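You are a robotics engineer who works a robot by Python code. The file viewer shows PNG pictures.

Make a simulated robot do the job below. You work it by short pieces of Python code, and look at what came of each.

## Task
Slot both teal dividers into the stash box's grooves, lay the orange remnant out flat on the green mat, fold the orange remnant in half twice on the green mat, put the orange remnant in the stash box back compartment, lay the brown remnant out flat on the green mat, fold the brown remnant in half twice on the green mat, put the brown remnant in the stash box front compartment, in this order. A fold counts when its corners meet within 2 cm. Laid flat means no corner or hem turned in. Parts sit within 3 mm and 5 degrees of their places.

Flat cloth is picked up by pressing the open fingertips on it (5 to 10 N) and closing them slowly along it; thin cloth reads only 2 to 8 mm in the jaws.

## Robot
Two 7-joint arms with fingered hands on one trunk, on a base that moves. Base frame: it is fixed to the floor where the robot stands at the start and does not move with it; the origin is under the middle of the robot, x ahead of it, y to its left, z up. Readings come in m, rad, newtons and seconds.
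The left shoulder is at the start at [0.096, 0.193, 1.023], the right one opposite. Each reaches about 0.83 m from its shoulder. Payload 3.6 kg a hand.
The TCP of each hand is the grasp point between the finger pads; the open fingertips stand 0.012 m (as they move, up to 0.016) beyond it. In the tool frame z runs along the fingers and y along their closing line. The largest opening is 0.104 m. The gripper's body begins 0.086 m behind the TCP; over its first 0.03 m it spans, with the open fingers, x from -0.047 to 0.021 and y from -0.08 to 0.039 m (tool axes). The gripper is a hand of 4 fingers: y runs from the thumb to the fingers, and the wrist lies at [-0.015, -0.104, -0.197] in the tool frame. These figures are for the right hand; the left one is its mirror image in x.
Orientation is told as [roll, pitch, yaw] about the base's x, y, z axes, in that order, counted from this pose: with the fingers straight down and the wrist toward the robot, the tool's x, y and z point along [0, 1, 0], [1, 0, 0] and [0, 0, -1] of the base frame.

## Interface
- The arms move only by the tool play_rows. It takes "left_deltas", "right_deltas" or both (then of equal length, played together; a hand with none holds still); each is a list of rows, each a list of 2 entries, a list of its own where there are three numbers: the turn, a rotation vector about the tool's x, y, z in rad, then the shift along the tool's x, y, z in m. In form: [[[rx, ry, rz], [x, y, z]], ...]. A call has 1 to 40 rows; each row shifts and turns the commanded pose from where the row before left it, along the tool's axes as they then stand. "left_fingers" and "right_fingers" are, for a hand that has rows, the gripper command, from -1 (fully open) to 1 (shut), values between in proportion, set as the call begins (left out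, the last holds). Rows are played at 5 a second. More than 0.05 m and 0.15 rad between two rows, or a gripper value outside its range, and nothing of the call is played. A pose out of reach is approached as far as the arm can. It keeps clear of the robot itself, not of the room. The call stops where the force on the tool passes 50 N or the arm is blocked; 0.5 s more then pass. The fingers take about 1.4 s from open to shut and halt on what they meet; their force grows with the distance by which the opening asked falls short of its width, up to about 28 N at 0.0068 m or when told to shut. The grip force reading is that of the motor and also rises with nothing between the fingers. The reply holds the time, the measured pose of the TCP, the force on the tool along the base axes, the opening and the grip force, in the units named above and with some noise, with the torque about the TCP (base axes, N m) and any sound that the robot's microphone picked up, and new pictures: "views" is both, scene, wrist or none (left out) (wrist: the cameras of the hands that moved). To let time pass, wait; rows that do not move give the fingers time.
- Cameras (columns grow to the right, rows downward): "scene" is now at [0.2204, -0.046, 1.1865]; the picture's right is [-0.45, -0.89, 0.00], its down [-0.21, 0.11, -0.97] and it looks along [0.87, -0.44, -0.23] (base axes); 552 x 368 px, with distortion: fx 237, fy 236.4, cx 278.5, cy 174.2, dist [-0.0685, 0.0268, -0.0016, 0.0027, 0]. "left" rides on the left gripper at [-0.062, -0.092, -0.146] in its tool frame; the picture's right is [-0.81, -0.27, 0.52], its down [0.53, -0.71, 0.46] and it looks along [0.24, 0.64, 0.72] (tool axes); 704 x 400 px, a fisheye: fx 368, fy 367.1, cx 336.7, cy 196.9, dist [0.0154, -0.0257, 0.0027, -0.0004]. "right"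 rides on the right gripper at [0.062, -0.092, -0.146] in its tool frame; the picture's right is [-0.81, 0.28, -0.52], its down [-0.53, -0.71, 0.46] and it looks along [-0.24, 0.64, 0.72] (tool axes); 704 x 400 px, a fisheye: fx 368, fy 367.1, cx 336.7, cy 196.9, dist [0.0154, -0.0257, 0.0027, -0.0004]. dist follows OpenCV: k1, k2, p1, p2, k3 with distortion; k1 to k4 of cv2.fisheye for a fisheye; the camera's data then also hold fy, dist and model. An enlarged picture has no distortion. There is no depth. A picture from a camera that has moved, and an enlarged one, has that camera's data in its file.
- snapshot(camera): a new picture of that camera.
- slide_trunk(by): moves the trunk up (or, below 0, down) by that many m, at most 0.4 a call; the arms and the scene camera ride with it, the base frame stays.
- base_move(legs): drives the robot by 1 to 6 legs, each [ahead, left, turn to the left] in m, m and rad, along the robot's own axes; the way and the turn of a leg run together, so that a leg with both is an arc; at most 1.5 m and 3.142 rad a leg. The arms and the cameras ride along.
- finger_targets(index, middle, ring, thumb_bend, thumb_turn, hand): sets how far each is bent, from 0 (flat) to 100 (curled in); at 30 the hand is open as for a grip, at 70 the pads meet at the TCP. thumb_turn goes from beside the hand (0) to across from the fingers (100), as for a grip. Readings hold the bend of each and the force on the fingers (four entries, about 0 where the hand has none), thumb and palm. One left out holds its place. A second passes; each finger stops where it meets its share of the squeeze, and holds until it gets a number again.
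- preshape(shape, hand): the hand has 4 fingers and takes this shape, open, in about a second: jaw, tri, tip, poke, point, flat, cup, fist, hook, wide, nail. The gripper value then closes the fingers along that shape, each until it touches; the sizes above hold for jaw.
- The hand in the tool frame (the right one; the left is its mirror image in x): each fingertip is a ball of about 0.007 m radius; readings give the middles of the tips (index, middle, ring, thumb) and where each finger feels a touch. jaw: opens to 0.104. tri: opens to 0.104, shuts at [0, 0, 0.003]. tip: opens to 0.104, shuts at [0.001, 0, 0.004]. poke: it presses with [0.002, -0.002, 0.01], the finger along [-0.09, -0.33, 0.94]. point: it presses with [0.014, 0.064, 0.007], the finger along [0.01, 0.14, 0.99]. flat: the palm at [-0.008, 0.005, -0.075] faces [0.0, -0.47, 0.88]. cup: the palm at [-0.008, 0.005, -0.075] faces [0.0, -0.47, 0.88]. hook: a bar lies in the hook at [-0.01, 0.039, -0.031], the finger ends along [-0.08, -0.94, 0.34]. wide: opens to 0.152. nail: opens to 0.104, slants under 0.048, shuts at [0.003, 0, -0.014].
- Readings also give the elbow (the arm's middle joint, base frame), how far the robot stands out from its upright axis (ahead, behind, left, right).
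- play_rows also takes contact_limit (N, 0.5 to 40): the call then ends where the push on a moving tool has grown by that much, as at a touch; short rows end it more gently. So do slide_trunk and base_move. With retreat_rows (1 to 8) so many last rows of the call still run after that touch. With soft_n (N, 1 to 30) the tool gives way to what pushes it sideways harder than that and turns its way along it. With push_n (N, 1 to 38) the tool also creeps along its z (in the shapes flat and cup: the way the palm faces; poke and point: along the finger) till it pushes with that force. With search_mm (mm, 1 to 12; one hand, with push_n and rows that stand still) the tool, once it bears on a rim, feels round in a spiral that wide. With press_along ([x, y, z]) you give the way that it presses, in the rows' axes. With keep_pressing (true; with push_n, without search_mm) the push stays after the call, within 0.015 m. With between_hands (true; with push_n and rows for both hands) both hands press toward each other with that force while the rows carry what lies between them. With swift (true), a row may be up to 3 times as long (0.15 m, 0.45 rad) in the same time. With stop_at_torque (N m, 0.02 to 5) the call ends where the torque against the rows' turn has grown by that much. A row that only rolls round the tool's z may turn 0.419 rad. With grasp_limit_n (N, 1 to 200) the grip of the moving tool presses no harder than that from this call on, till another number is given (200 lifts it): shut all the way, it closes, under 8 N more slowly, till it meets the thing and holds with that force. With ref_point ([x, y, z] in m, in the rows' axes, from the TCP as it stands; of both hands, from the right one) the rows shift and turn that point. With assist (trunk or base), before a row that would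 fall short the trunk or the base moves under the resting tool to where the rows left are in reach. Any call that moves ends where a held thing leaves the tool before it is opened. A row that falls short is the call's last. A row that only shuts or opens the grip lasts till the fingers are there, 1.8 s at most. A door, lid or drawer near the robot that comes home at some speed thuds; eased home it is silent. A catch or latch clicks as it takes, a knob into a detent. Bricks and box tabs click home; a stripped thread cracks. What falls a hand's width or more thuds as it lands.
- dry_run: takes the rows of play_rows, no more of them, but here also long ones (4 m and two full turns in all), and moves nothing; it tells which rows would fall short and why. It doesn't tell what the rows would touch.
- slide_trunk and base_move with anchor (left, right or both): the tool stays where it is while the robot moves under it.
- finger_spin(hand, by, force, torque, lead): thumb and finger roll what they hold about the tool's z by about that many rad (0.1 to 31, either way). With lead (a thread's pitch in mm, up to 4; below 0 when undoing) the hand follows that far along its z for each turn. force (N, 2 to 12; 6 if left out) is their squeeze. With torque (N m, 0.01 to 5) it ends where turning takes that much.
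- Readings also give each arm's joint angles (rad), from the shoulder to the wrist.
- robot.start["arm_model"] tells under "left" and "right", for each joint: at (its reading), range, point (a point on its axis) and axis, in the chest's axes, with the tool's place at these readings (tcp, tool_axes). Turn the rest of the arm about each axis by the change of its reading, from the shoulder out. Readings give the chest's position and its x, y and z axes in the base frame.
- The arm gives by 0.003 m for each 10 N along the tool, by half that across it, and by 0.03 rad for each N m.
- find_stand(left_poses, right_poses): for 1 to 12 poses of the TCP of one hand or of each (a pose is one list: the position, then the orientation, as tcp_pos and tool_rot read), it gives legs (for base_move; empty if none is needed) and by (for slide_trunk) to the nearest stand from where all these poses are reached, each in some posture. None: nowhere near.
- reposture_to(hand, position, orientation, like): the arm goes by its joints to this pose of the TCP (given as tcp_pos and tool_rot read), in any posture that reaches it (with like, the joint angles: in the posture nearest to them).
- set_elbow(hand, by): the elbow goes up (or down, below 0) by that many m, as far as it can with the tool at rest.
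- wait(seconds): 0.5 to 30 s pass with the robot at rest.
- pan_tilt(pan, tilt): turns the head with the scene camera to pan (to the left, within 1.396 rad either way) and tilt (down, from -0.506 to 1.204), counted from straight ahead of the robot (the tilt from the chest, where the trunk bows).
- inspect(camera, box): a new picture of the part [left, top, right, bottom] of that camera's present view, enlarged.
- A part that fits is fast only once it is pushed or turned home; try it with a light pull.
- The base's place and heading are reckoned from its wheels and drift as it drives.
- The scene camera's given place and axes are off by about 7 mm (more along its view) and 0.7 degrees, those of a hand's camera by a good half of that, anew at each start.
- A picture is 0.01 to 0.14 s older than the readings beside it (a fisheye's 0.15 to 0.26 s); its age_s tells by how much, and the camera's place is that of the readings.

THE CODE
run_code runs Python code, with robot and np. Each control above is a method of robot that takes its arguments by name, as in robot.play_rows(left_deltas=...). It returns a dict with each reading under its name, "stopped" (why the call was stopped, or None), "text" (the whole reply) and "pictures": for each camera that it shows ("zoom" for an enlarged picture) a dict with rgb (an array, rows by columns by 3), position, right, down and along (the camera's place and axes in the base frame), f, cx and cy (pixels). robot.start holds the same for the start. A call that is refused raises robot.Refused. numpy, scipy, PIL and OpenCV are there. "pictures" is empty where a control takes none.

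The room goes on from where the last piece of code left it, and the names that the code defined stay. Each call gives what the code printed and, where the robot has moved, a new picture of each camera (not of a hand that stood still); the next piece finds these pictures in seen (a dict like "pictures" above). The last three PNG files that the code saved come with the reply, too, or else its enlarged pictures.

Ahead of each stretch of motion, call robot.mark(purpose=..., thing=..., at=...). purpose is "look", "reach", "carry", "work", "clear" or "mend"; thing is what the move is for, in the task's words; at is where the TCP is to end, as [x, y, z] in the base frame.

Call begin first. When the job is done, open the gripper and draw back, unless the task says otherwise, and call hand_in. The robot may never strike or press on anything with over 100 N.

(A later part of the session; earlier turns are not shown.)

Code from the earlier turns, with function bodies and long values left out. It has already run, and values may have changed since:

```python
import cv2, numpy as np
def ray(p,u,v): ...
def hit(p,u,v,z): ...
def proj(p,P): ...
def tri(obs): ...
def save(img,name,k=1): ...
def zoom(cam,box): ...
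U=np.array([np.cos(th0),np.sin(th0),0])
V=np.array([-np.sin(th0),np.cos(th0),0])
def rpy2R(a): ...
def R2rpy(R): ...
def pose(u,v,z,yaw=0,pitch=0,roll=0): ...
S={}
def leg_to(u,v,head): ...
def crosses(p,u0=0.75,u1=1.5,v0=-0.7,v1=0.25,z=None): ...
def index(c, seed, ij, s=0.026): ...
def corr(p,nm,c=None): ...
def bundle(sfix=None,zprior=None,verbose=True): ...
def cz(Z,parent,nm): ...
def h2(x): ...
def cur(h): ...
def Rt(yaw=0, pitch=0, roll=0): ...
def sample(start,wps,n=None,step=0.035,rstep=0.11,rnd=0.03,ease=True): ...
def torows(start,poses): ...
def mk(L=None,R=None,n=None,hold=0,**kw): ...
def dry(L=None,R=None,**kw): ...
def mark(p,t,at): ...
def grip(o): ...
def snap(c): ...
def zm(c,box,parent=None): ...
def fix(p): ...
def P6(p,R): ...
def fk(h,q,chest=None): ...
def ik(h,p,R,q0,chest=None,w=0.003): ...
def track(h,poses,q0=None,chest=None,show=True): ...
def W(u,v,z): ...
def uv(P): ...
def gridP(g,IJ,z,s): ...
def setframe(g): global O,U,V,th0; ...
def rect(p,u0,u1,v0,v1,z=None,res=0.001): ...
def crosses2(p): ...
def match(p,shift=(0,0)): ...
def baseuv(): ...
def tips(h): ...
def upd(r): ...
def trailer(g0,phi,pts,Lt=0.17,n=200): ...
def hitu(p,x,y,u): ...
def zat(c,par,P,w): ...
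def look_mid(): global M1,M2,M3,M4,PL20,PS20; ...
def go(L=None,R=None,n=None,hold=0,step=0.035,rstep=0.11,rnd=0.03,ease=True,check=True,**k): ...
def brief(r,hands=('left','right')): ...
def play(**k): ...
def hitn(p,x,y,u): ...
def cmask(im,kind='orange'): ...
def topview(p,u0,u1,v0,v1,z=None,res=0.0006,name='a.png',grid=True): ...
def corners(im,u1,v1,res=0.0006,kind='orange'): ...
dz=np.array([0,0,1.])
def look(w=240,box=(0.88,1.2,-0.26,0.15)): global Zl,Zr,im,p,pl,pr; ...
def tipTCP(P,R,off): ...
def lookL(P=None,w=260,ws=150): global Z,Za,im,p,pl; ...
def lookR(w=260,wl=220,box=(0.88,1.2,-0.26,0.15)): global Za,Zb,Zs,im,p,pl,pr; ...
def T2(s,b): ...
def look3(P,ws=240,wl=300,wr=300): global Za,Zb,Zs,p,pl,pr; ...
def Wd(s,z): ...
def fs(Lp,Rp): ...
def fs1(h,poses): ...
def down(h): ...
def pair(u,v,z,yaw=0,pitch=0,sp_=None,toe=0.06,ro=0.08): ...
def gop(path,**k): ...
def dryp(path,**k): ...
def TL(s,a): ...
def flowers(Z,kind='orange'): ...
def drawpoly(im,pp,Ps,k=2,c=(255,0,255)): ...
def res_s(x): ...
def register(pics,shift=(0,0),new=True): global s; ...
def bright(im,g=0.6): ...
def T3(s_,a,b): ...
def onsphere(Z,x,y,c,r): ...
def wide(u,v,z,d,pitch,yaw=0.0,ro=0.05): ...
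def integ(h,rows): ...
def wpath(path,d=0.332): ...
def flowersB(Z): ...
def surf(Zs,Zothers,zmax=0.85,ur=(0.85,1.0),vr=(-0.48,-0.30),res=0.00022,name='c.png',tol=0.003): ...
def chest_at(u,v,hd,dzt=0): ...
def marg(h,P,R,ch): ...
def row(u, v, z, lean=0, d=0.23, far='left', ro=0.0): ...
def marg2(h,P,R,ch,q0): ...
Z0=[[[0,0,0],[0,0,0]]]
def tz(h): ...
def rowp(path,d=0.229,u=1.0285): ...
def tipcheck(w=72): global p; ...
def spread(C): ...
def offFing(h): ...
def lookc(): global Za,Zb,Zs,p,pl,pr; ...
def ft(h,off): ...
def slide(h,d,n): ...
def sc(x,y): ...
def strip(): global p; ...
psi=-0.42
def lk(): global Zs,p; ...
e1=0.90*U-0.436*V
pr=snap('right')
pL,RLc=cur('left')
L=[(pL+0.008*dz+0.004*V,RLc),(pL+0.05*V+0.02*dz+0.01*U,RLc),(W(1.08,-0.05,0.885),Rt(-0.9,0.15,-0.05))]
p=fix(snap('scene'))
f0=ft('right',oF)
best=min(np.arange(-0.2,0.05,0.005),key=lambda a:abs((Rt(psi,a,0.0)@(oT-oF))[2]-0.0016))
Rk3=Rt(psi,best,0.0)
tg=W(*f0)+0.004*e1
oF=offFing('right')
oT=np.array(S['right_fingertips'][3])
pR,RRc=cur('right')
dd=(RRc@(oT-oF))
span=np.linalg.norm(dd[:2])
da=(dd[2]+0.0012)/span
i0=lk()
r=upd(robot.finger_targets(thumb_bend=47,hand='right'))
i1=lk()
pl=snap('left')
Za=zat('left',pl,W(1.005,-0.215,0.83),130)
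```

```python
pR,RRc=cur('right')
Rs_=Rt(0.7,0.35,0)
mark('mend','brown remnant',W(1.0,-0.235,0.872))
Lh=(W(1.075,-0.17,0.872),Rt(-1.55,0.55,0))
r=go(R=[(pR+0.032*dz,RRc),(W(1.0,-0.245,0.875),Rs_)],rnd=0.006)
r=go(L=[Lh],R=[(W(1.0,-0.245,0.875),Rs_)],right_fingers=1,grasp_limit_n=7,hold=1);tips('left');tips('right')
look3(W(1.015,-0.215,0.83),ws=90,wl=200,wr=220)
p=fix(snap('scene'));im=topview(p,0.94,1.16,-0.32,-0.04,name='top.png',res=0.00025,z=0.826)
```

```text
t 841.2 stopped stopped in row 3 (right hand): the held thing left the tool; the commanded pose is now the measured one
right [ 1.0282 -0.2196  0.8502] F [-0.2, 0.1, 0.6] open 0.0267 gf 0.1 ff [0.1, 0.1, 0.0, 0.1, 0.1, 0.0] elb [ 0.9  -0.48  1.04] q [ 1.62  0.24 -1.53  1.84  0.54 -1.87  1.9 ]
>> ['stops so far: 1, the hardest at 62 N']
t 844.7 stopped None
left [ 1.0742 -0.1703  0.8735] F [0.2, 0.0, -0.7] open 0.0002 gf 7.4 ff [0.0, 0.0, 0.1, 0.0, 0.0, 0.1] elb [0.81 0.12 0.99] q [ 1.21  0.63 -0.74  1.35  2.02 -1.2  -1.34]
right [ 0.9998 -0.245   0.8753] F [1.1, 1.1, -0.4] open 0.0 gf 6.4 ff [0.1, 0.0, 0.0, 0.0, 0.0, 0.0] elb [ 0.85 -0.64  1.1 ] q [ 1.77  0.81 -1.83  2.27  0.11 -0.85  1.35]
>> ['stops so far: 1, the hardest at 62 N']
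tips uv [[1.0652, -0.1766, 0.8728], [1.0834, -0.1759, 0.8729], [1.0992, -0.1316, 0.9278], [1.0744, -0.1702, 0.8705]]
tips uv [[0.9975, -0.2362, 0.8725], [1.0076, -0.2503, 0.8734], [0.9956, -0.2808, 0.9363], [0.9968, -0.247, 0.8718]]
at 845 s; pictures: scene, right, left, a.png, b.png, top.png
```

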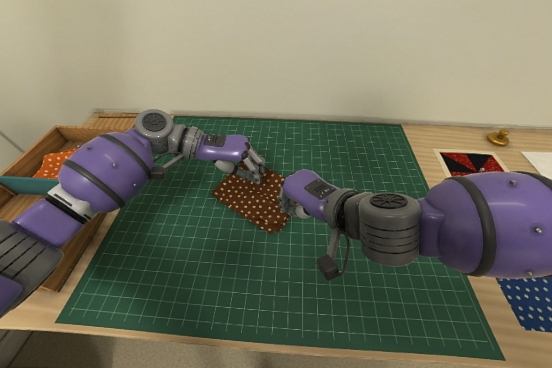

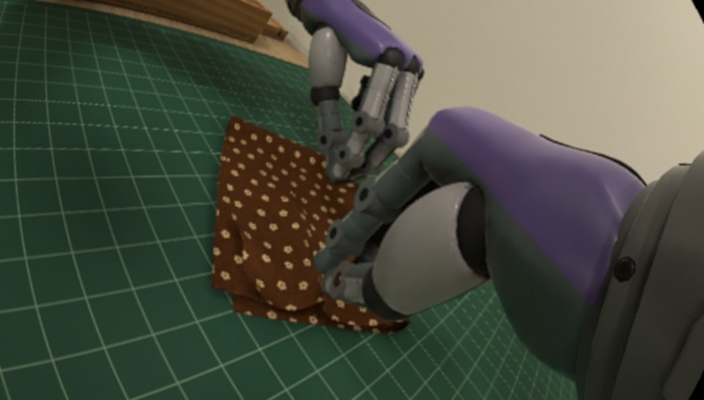

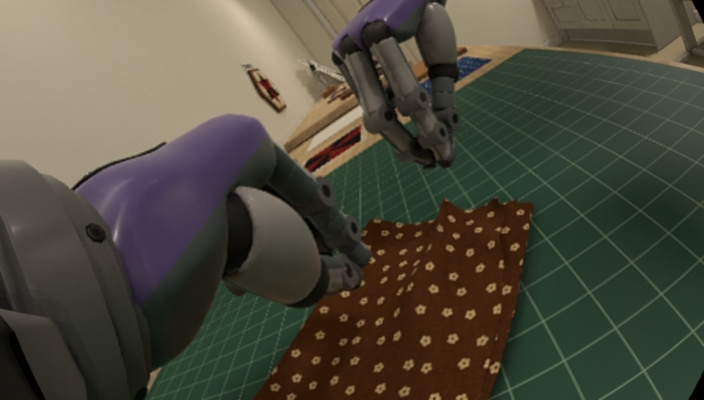

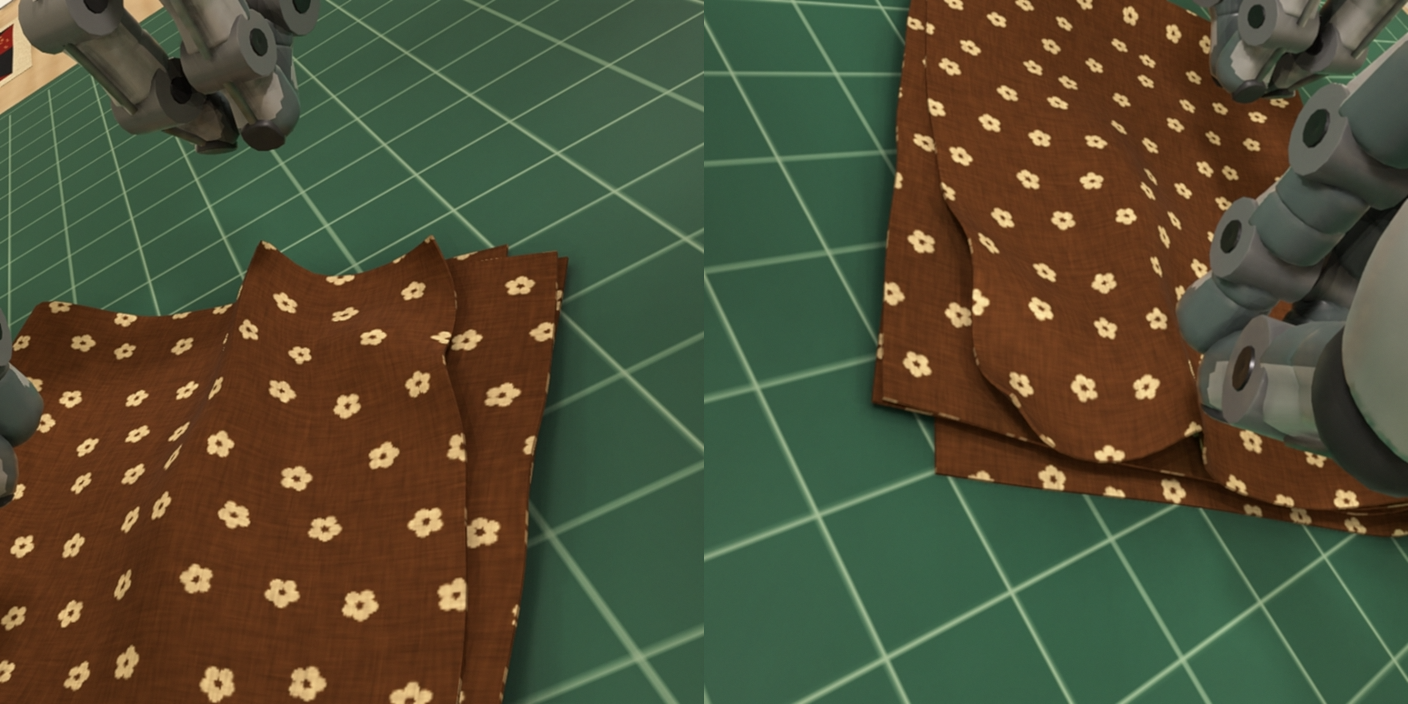

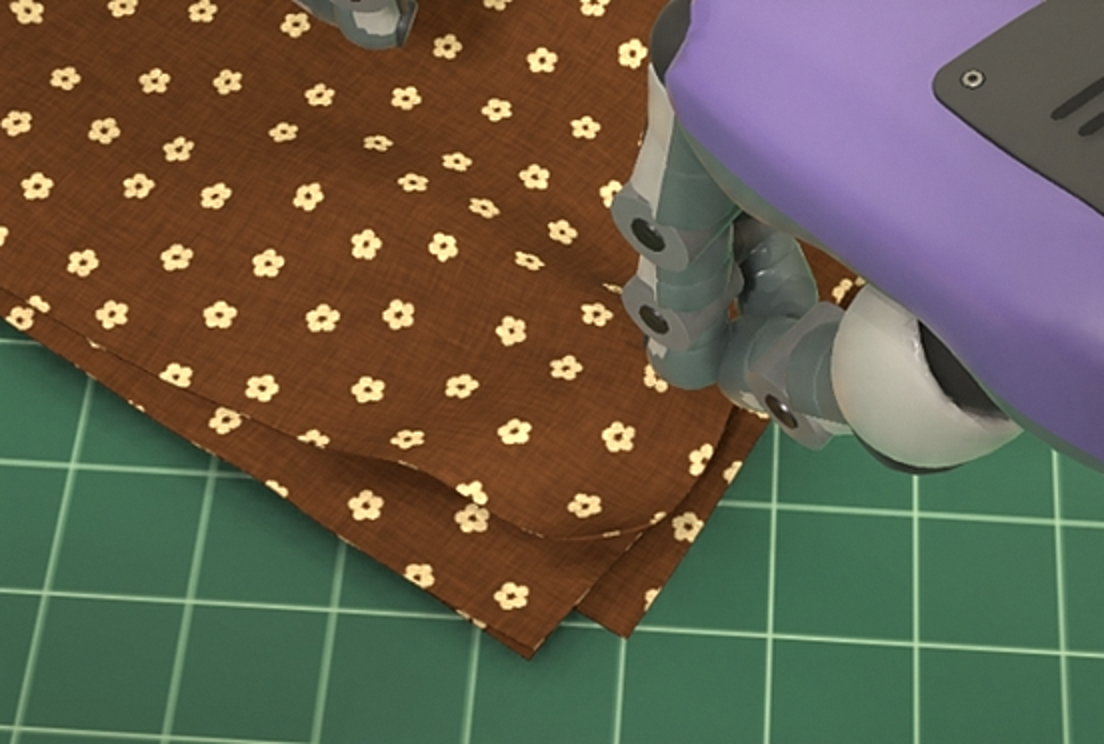

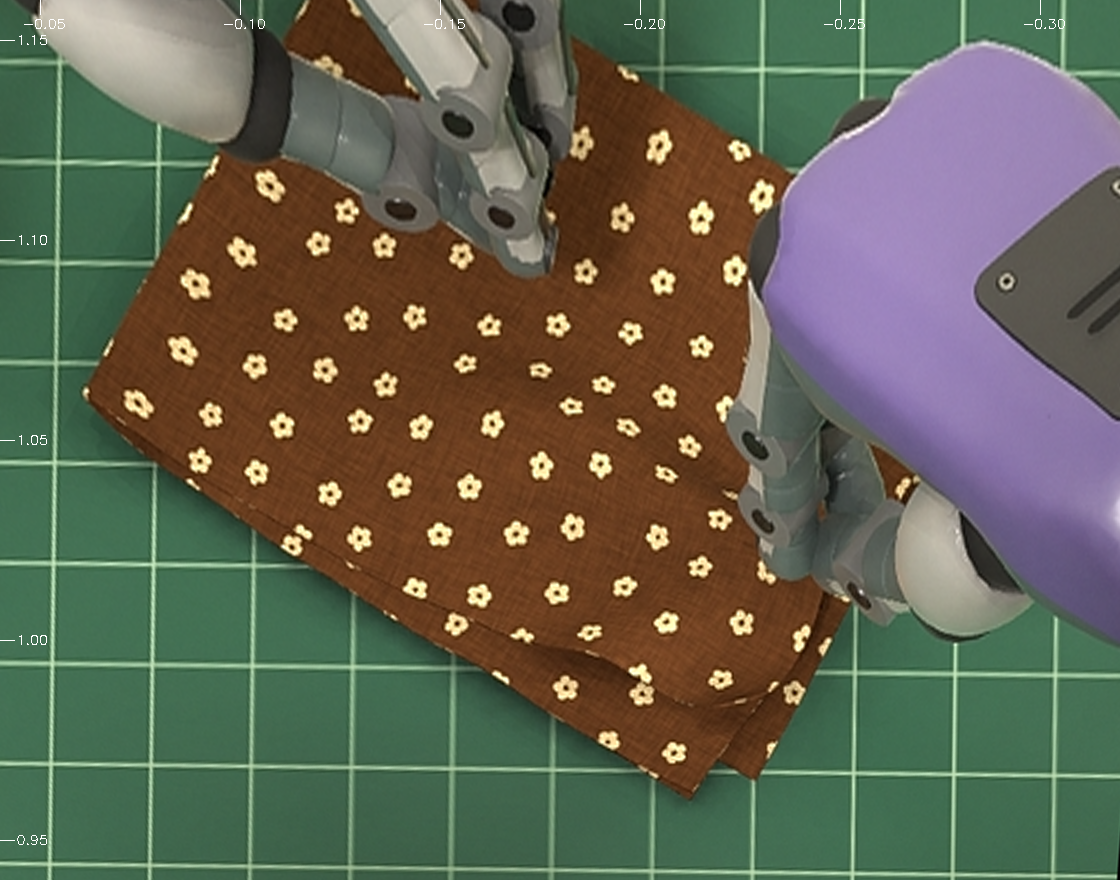

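```python
e1=0.865*U-0.50*V;e2=0.50*U+0.865*V
oTl=np.array(S['left_fingertips'][3]);oTr=np.array(S['right_fingertips'][3])
Rq=Rt(-1.55,0.55,0);Pq=tipTCP(W(1.072,-0.241,0.836),Rq,oTl);Ps=tipTCP(W(1.003,-0.210,0.837),Rs_,oTr)
mark('mend','brown remnant',Pq)
r=go(L=[(Pq+0.02*dz,Rq),(Pq,Rq)],R=[(Ps+0.022*dz,Rs_),(Ps+0.008*dz,Rs_)],rnd=0.008,contact_limit=None) if False else go(L=[(Pq+0.02*dz,Rq),(Pq+0.003*dz,Rq)],R=[(Ps+0.022*dz,Rs_),(Ps+0.008*dz,Rs_)],rnd=0.008)
r=play(left_deltas=Z0*8,push_n=6,press_along=down('left'),keep_pressing=True);tips('left')
r=go(R=[(Ps-0.002*dz,Rs_)],n=4,contact_limit=2);tips('right')
look3(W(1.01,-0.215,0.83),ws=90,wl=200,wr=220)
```

```text
t 845.9 stopped None
left [ 1.072  -0.2415  0.8423] F [0.6, 0.3, -0.1] open 0.0002 gf 6.4 ff [0.1, 0.0, 0.1, 0.0, 0.0, 0.0] elb [0.82 0.08 0.97] q [ 1.18  0.48 -0.79  1.33  1.92 -1.08 -1.33]
right [ 1.0057 -0.2088  0.8477] F [0.0, 0.5, 0.5] open 0.0 gf 6.2 ff [0.0, 0.1, 0.1, 0.0, 0.1, 0.0] elb [ 0.87 -0.6   1.08] q [ 1.7   0.66 -1.82  2.15  0.06 -0.88  1.37]
>> ['stops so far: 1, the hardest at 62 N']
t 847.6 stopped None
left [ 1.0731 -0.241   0.8338] F [0.0, 0.6, 4.8] open 0.0002 gf 7.1 ff [0.0, 0.0, 0.0, 0.0, 0.0, 0.1] elb [0.82 0.08 0.97] q [ 1.17  0.47 -0.78  1.3   1.92 -1.08 -1.36]
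>> ['stops so far: 1, the hardest at 62 N']
tips uv [[1.0642, -0.2473, 0.8331], [1.0824, -0.2465, 0.8333], [1.097, -0.2014, 0.888], [1.0711, -0.241, 0.8315]]
t 848.8 stopped None
right [ 1.0053 -0.2081  0.8399] F [0.4, 0.0, -0.5] open 0.0 gf 6.8 ff [0.1, 0.0, 0.0, 0.0, 0.0, 0.0] elb [ 0.87 -0.61  1.06] q [ 1.67  0.66 -1.82  2.13  0.03 -0.87  1.37]
>> ['stops so far: 1, the hardest at 62 N']
tips uv [[1.003, -0.1993, 0.837], [1.0131, -0.2133, 0.838], [1.0014, -0.2435, 0.9011], [1.0024, -0.2101, 0.8364]]
at 849 s; pictures: scene, right, left, a.png, b.png
```

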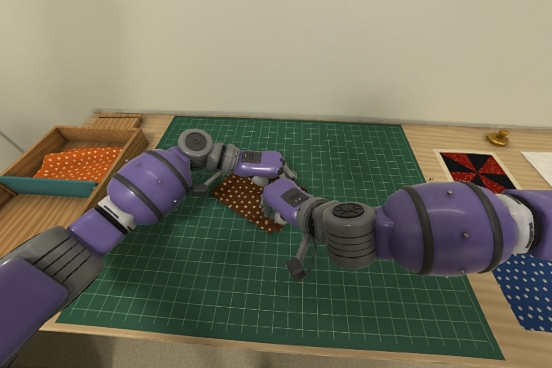

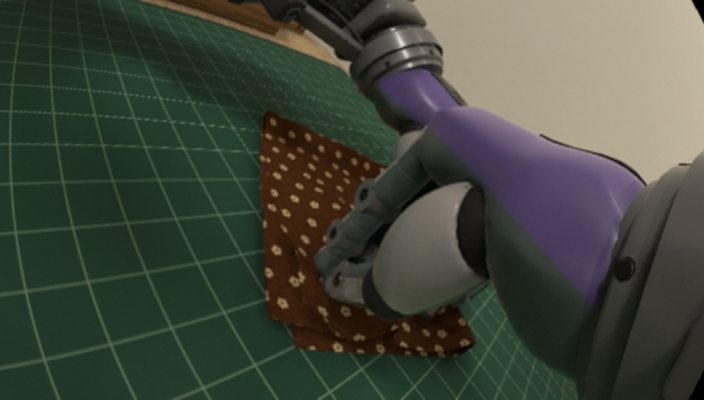

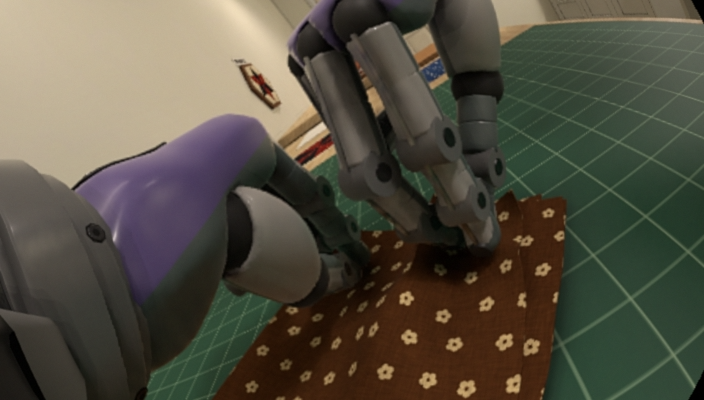

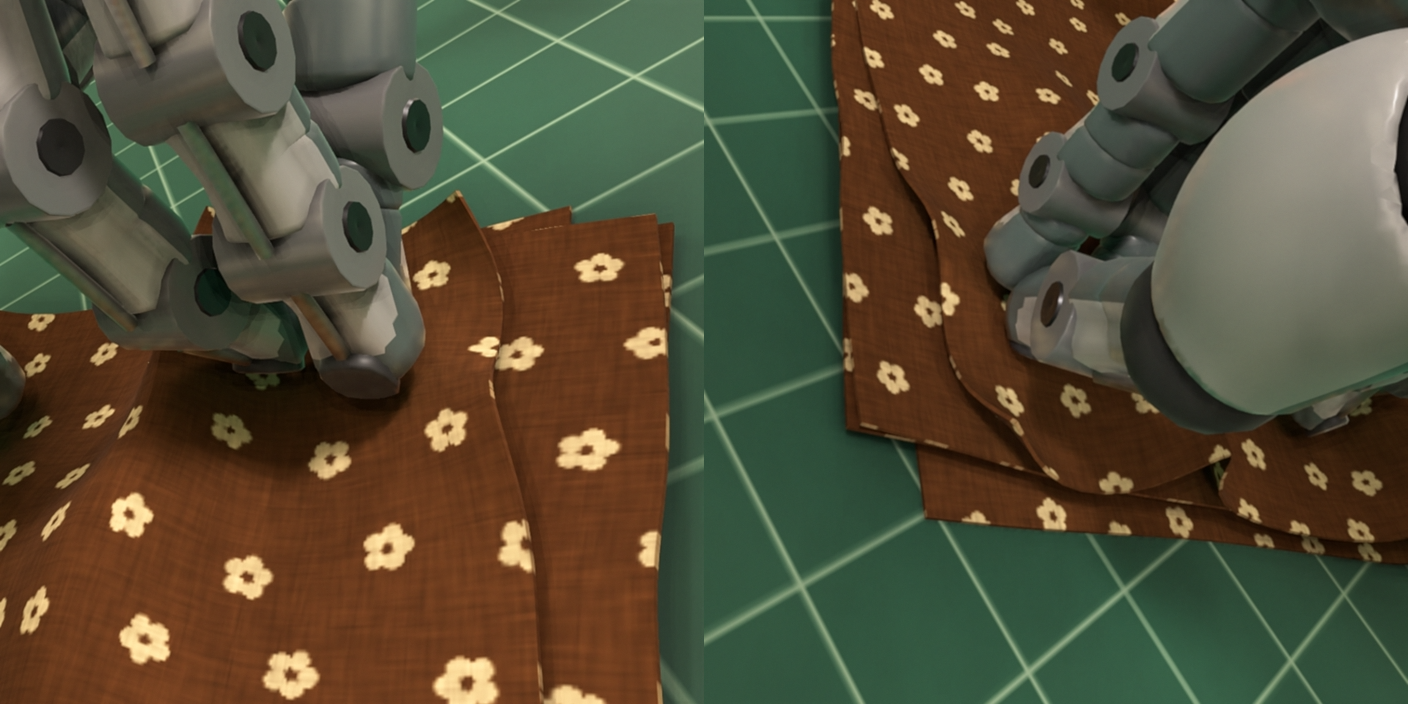

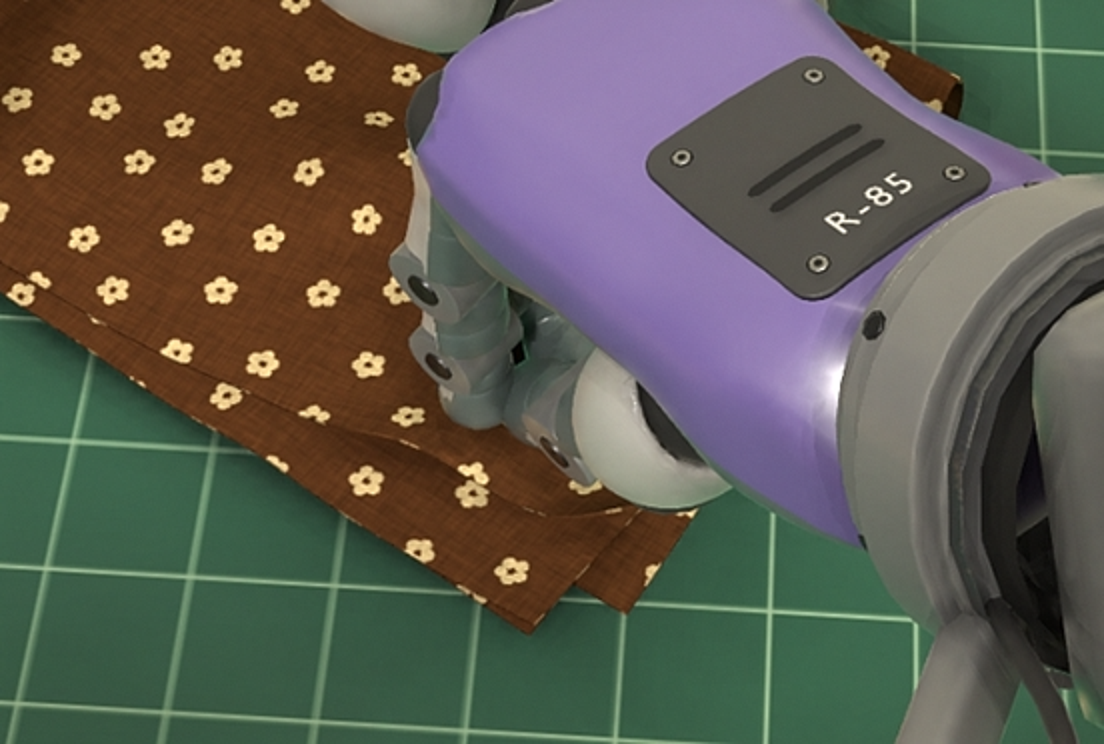

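```python
r=play(right_deltas=Z0*8,push_n=2,press_along=down('right'));tips('right')
r=play(right_deltas=slide('right',-0.012*e1,6),push_n=2,press_along=down('right'));tips('right')
look3(W(1.01,-0.215,0.83),ws=90,wl=200,wr=220)
```

```text
t 850.6 stopped None
right [ 1.0063 -0.2093  0.8359] F [-1.8, -0.4, 1.8] open 0.0 gf 7.1 ff [0.0, 0.0, 0.1, 0.1, 0.0, 0.0] elb [ 0.87 -0.6   1.07] q [ 1.66  0.66 -1.82  2.13  0.03 -0.87  1.37]
>> ['stops so far: 1, the hardest at 62 N']
tips uv [[1.0034, -0.2011, 0.8329], [1.0141, -0.2145, 0.834], [1.0024, -0.2448, 0.8971], [1.0034, -0.2113, 0.8324]]
t 852.2 stopped None
right [ 0.9969 -0.2021  0.8357] F [-0.5, -0.4, 2.3] open 0.0 gf 6.9 ff [0.0, 0.1, 0.1, 0.0, 0.0, 0.0] elb [ 0.87 -0.6   1.06] q [ 1.64  0.64 -1.82  2.15  0.01 -0.91  1.38]
>> ['stops so far: 1, the hardest at 62 N']
tips uv [[0.994, -0.1939, 0.8327], [1.0053, -0.2071, 0.8325], [0.993, -0.2376, 0.8969], [0.994, -0.2041, 0.8322]]
at 852 s; pictures: scene, right, a.png, b.png
```

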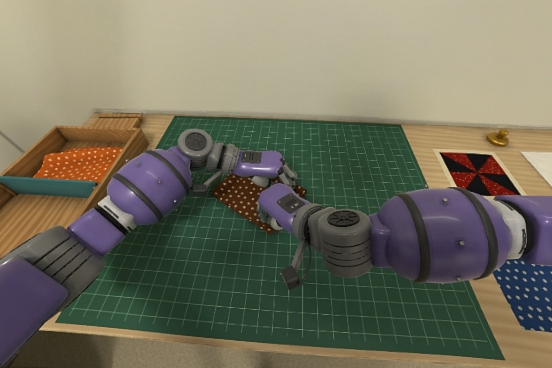

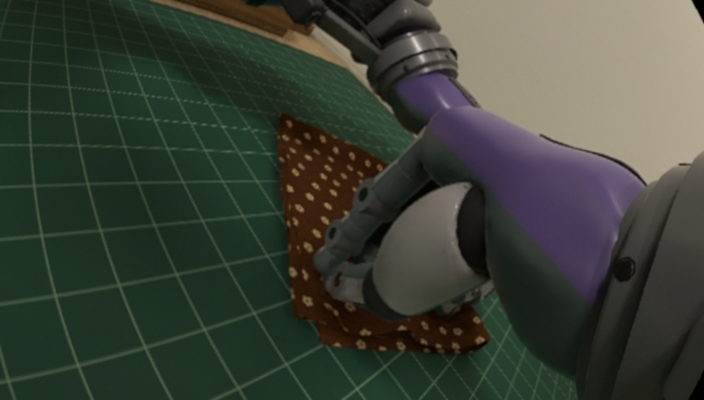

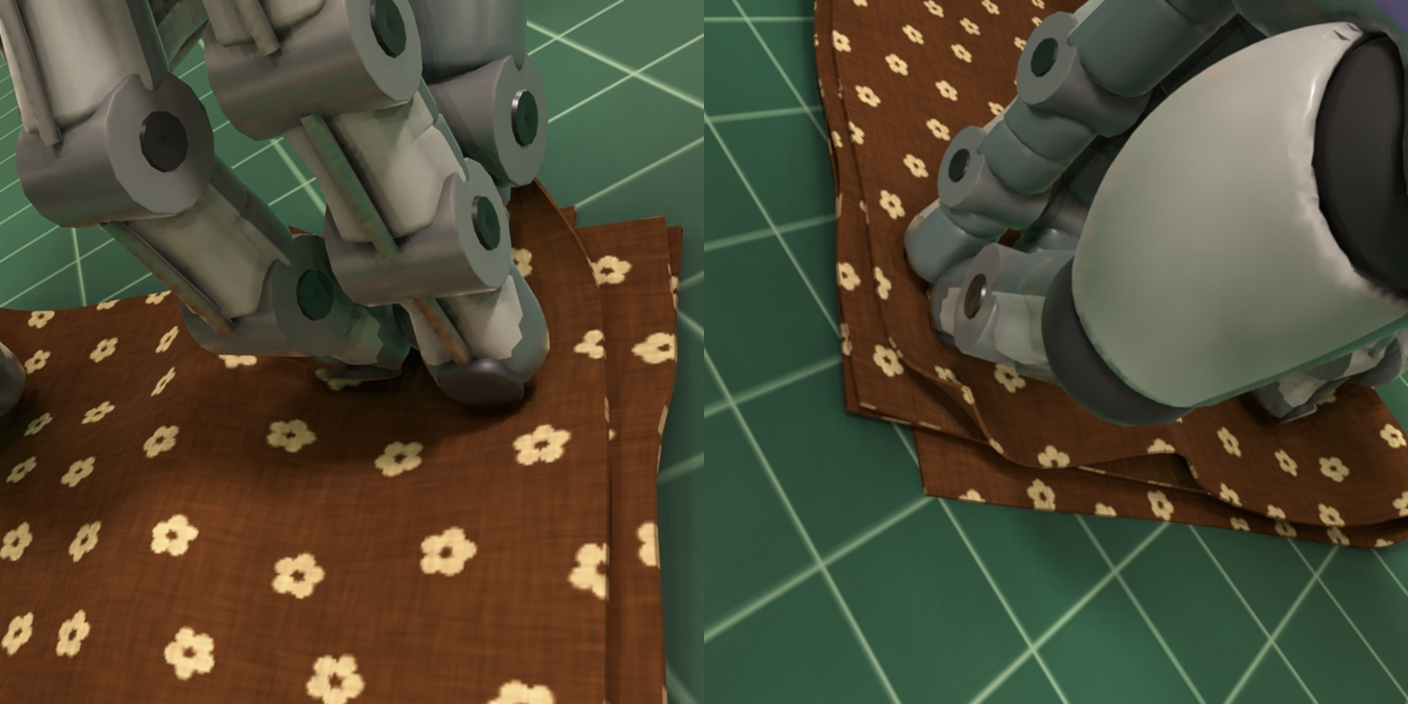

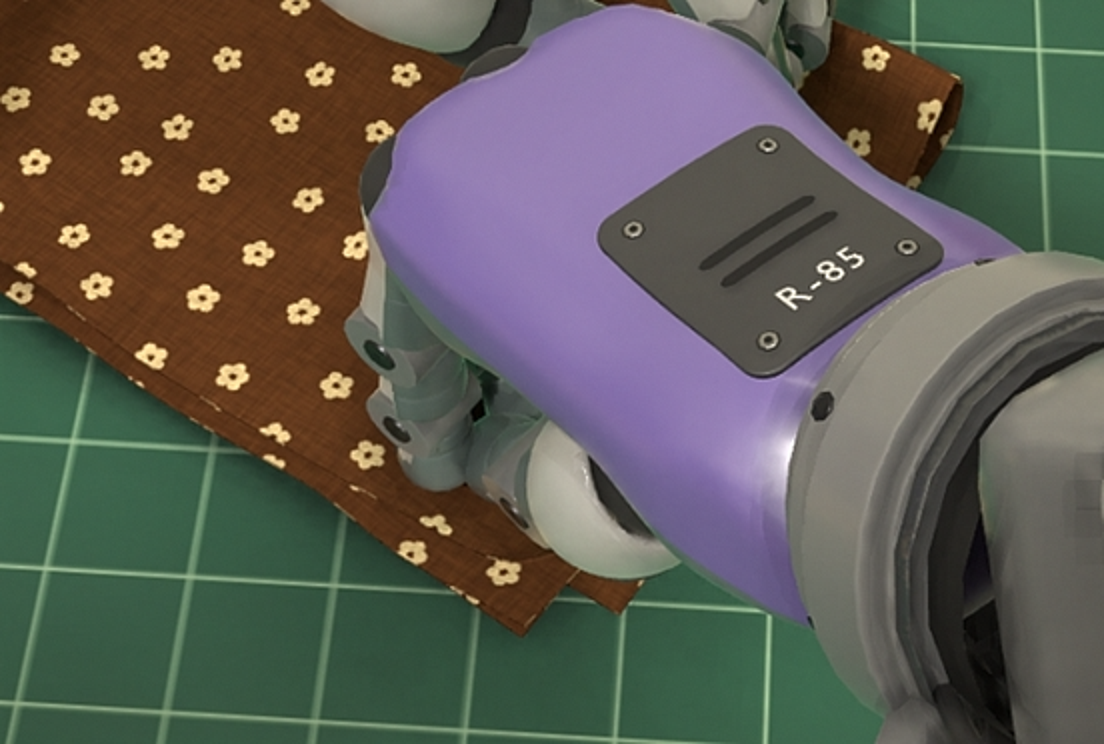

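```python
r=play(right_deltas=slide('right',-0.006*e1-0.001*e2,4)+Z0*2,push_n=2,press_along=down('right'));tips('right')
pR,RRc=cur('right')
mark('clear','brown remnant',W(1.01,-0.27,0.875))
r=go(R=[(pR+0.03*dz,RRc),(W(1.005,-0.275,0.88),Rt(0.45,0.2,0.03))],rnd=0.006,hold=2)
look3(W(0.99,-0.225,0.83),ws=70,wl=130,wr=150)
```

```text
t 853.6 stopped None
right [ 0.9894 -0.2001  0.836 ] F [0.7, -0.7, 2.7] open 0.0 gf 6.9 ff [0.0, 0.0, 0.0, 0.0, 0.0, 0.0] elb [ 0.87 -0.6   1.06] q [ 1.63  0.64 -1.82  2.16  0.   -0.93  1.38]
>> ['stops so far: 1, the hardest at 62 N']
tips uv [[0.9865, -0.1919, 0.833], [0.9978, -0.2051, 0.8328], [0.9855, -0.2356, 0.8972], [0.9865, -0.2021, 0.8325]]
t 855.7 stopped None
right [ 1.0065 -0.2748  0.8785] F [-0.4, 0.3, 1.0] open 0.0 gf 7.1 ff [0.0, 0.0, 0.0, 0.0, 0.0, 0.1] elb [ 0.85 -0.64  1.1 ] q [ 1.78  0.8  -1.74  2.29  0.35 -1.09  1.37]
>> ['stops so far: 1, the hardest at 62 N']
at 856 s; pictures: scene, right, a.png, b.png
```

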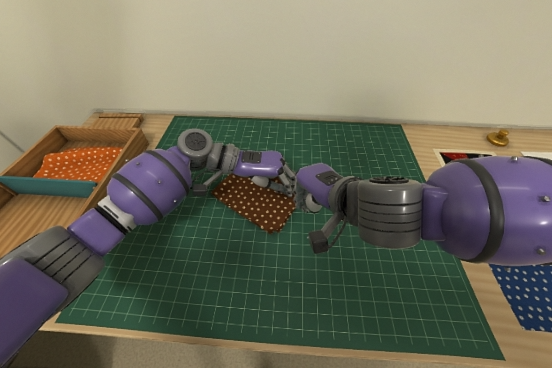

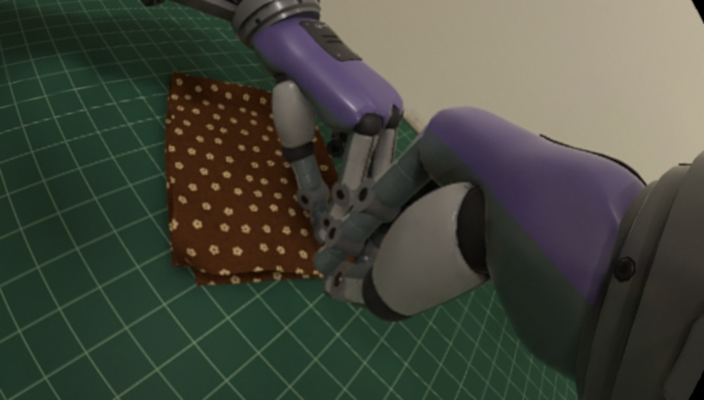

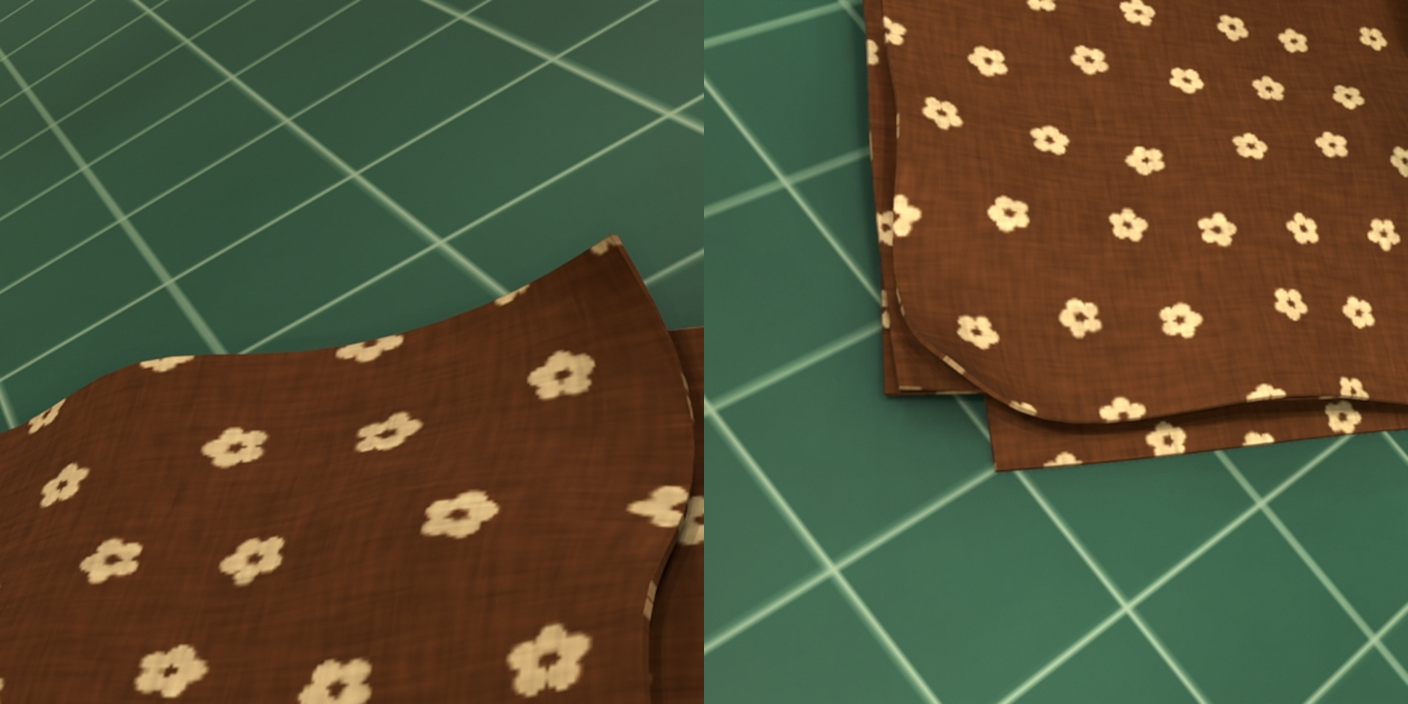

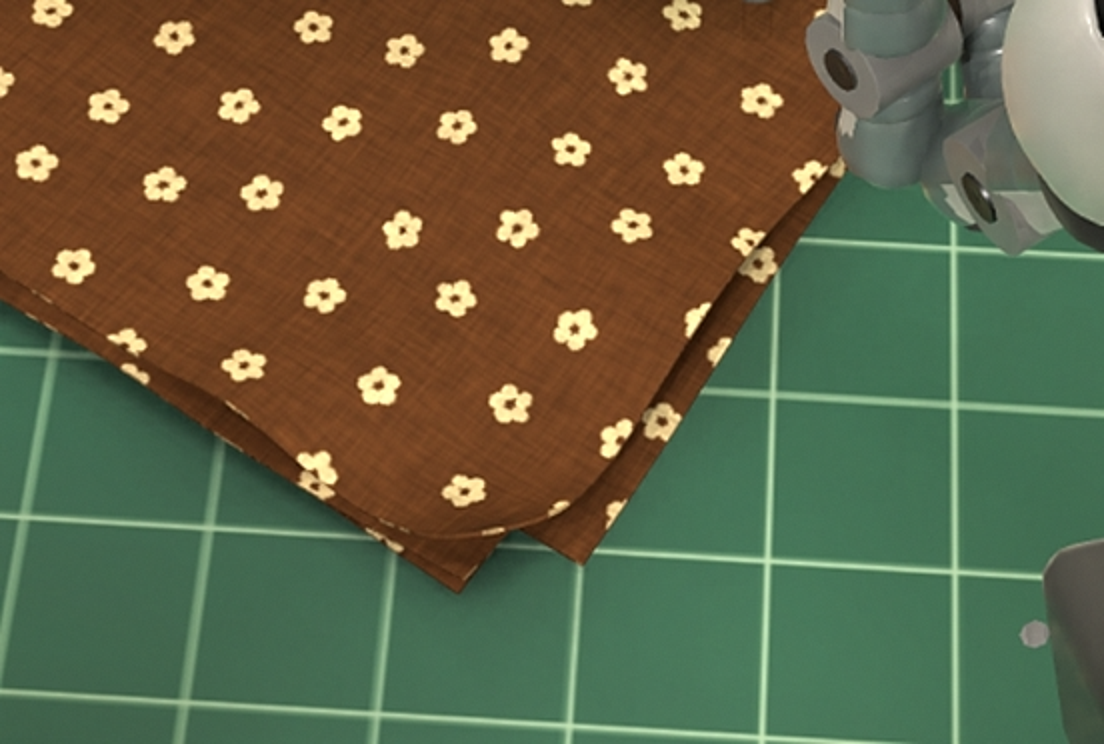

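```python
pL,RLc=cur('left')
hL=(W(1.15,-0.15,0.885),Rt(-0.58,-0.02,-0.08))
mark('reach','brown remnant',hL[0])
r=go(L=[(pL+0.025*dz,RLc),(W(1.10,-0.17,0.885),Rt(-1.1,0.3,-0.04)),hL],rnd=0.008,left_fingers=grip(0.028),hold=8)
p=fix(snap('scene'));im=topview(p,0.93,1.22,-0.34,-0.03,name='top.png',res=0.0003,z=0.826)
look3(W(0.968,-0.22,0.826),ws=44,wl=80,wr=90)
```

```text
t 860.2 stopped None
left [ 1.1499 -0.1511  0.8815] F [0.1, 0.1, -0.7] open 0.0267 gf 0.0 ff [0.0, 0.0, 0.1, 0.0, 0.0, 0.1] elb [0.86 0.11 1.04] q [ 1.48  0.6  -0.99  1.54  1.04 -1.14  0.2 ]
>> ['stops so far: 1, the hardest at 62 N']
at 860 s; pictures: scene, left, top.png, a.png, b.png
```

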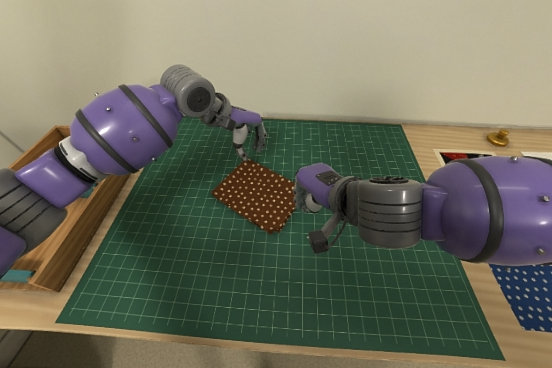

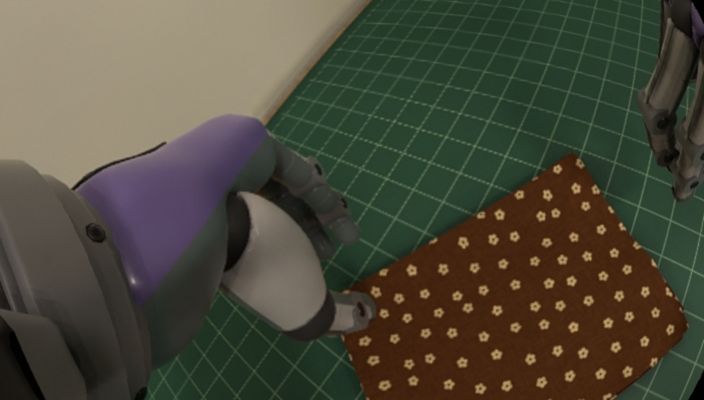

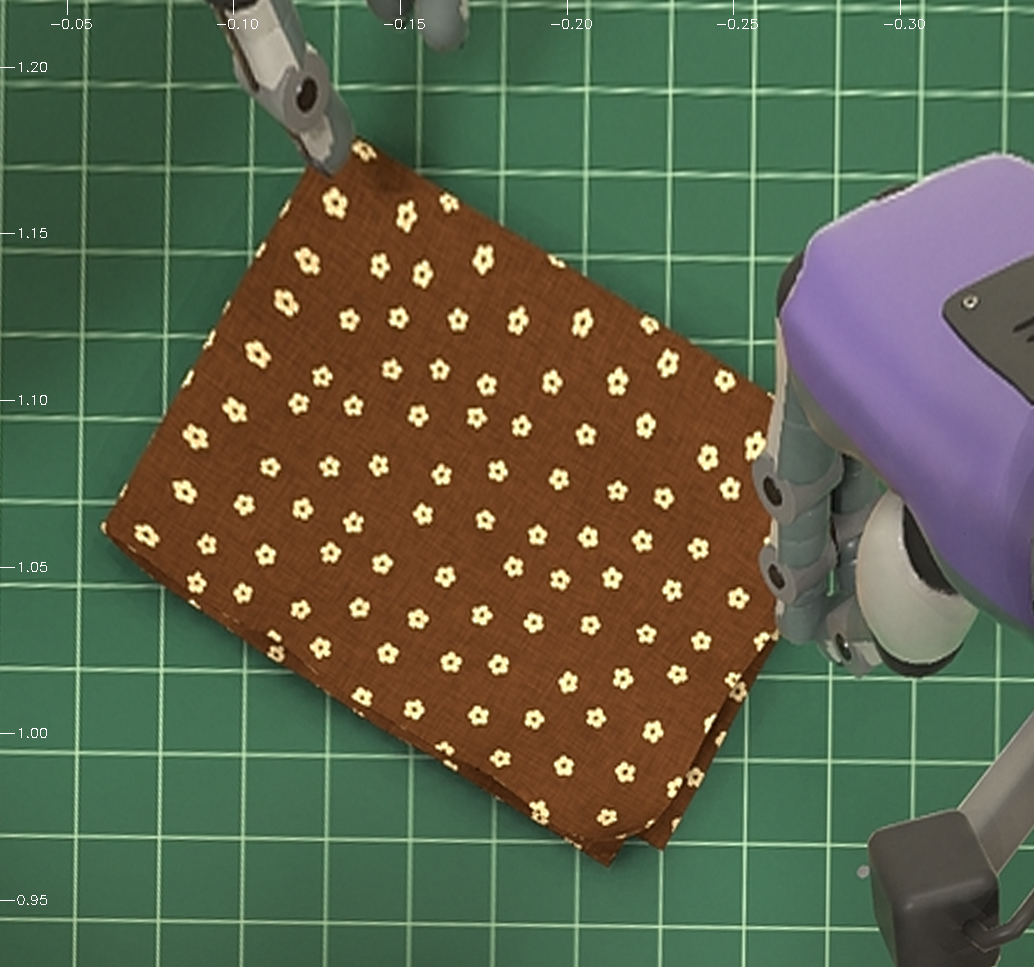

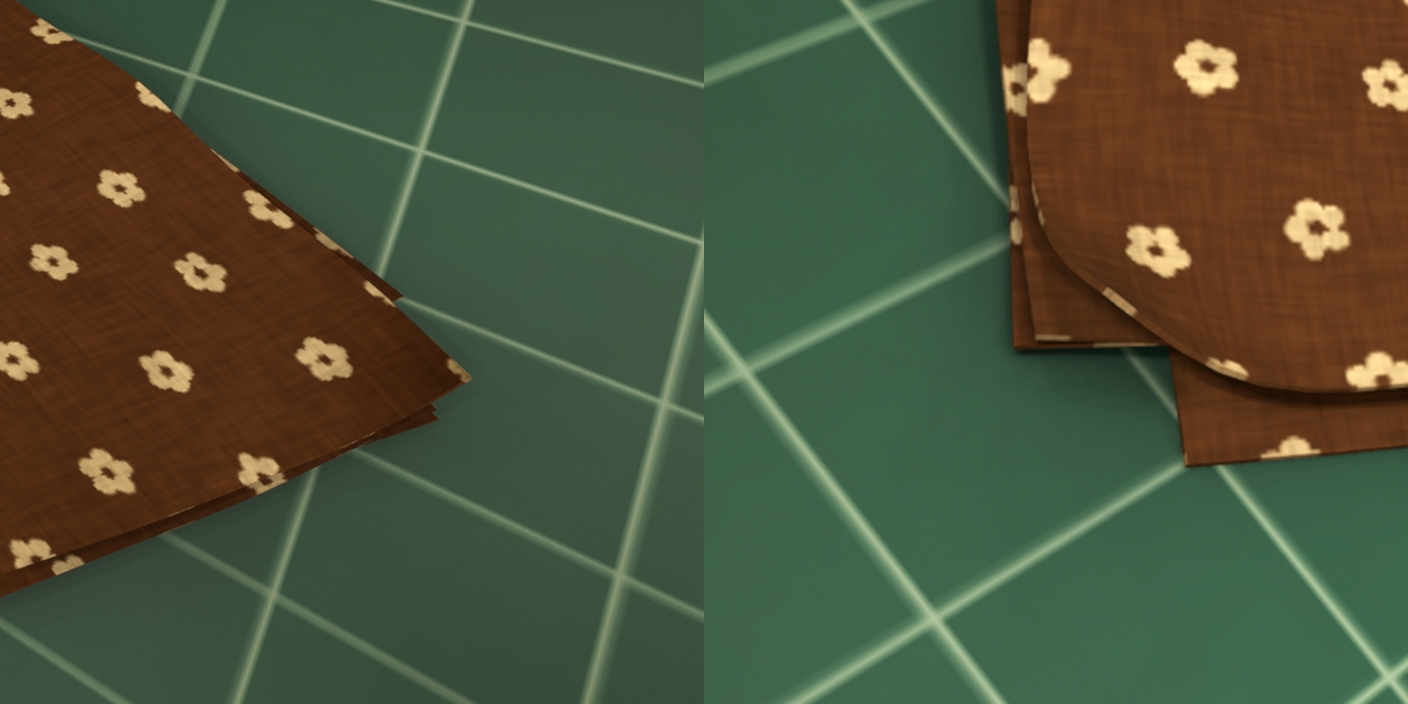

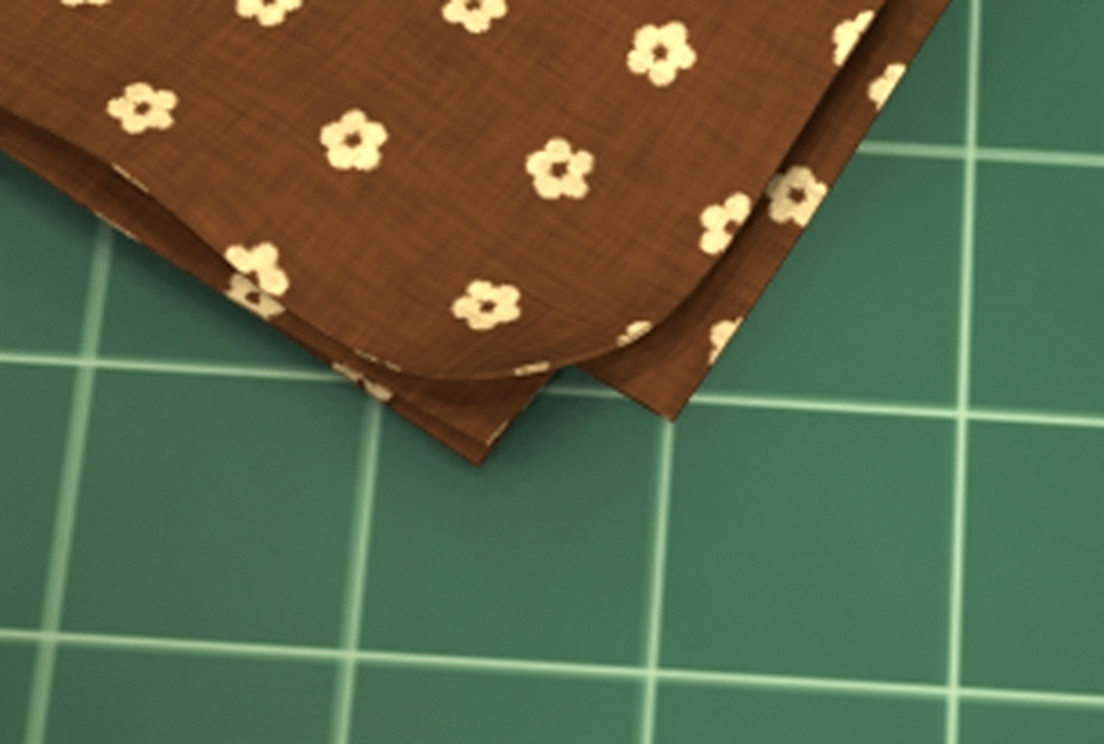

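```python
C={'No':T3((528,374),(472,379),(1115,303)),'Ni':T3((487,446),(432,405),(1036,340)),'Fi':T3((479,465),(438,419),(1015,351)),'Fo':T3((672,421),(402,297),(1187,466))}
for k,v in C.items(): print(k,v)
spread(C)
Zb2=zat('right',pr,W(1.058,-0.068,0.83),60);Zs2=zat('scene',p,W(1.058,-0.07,0.83),40)
save(np.hstack([bright(Zb2['rgb']),cv2.resize(bright(Zs2['rgb']),(1056,704))]),'c.png');print(Zs2['rgb'].shape)
```

```text
No (array([ 0.9651, -0.2175,  0.833 ]), [0.0011, 0.0028, 0.0039])
Ni (array([ 0.9635, -0.2142,  0.8228]), [0.0013, 0.0022, 0.0034])
Fi (array([ 0.9623, -0.2134,  0.8212]), [0.0011, 0.0026, 0.0036])
Fo (array([ 0.9678, -0.2298,  0.8204]), [0.0012, 0.0025, 0.0036])
No Ni 3D 10.8 plan 3.7
No Fi 3D 12.8 plan 5.0
No Fo 3D 17.8 plan 12.6
Ni Fi 3D 2.2 plan 1.4
Ni Fo 3D 16.4 plan 16.2
Fi Fo 3D 17.3 plan 17.3
(372, 552, 3)
at 860 s; pictures: c.png
```

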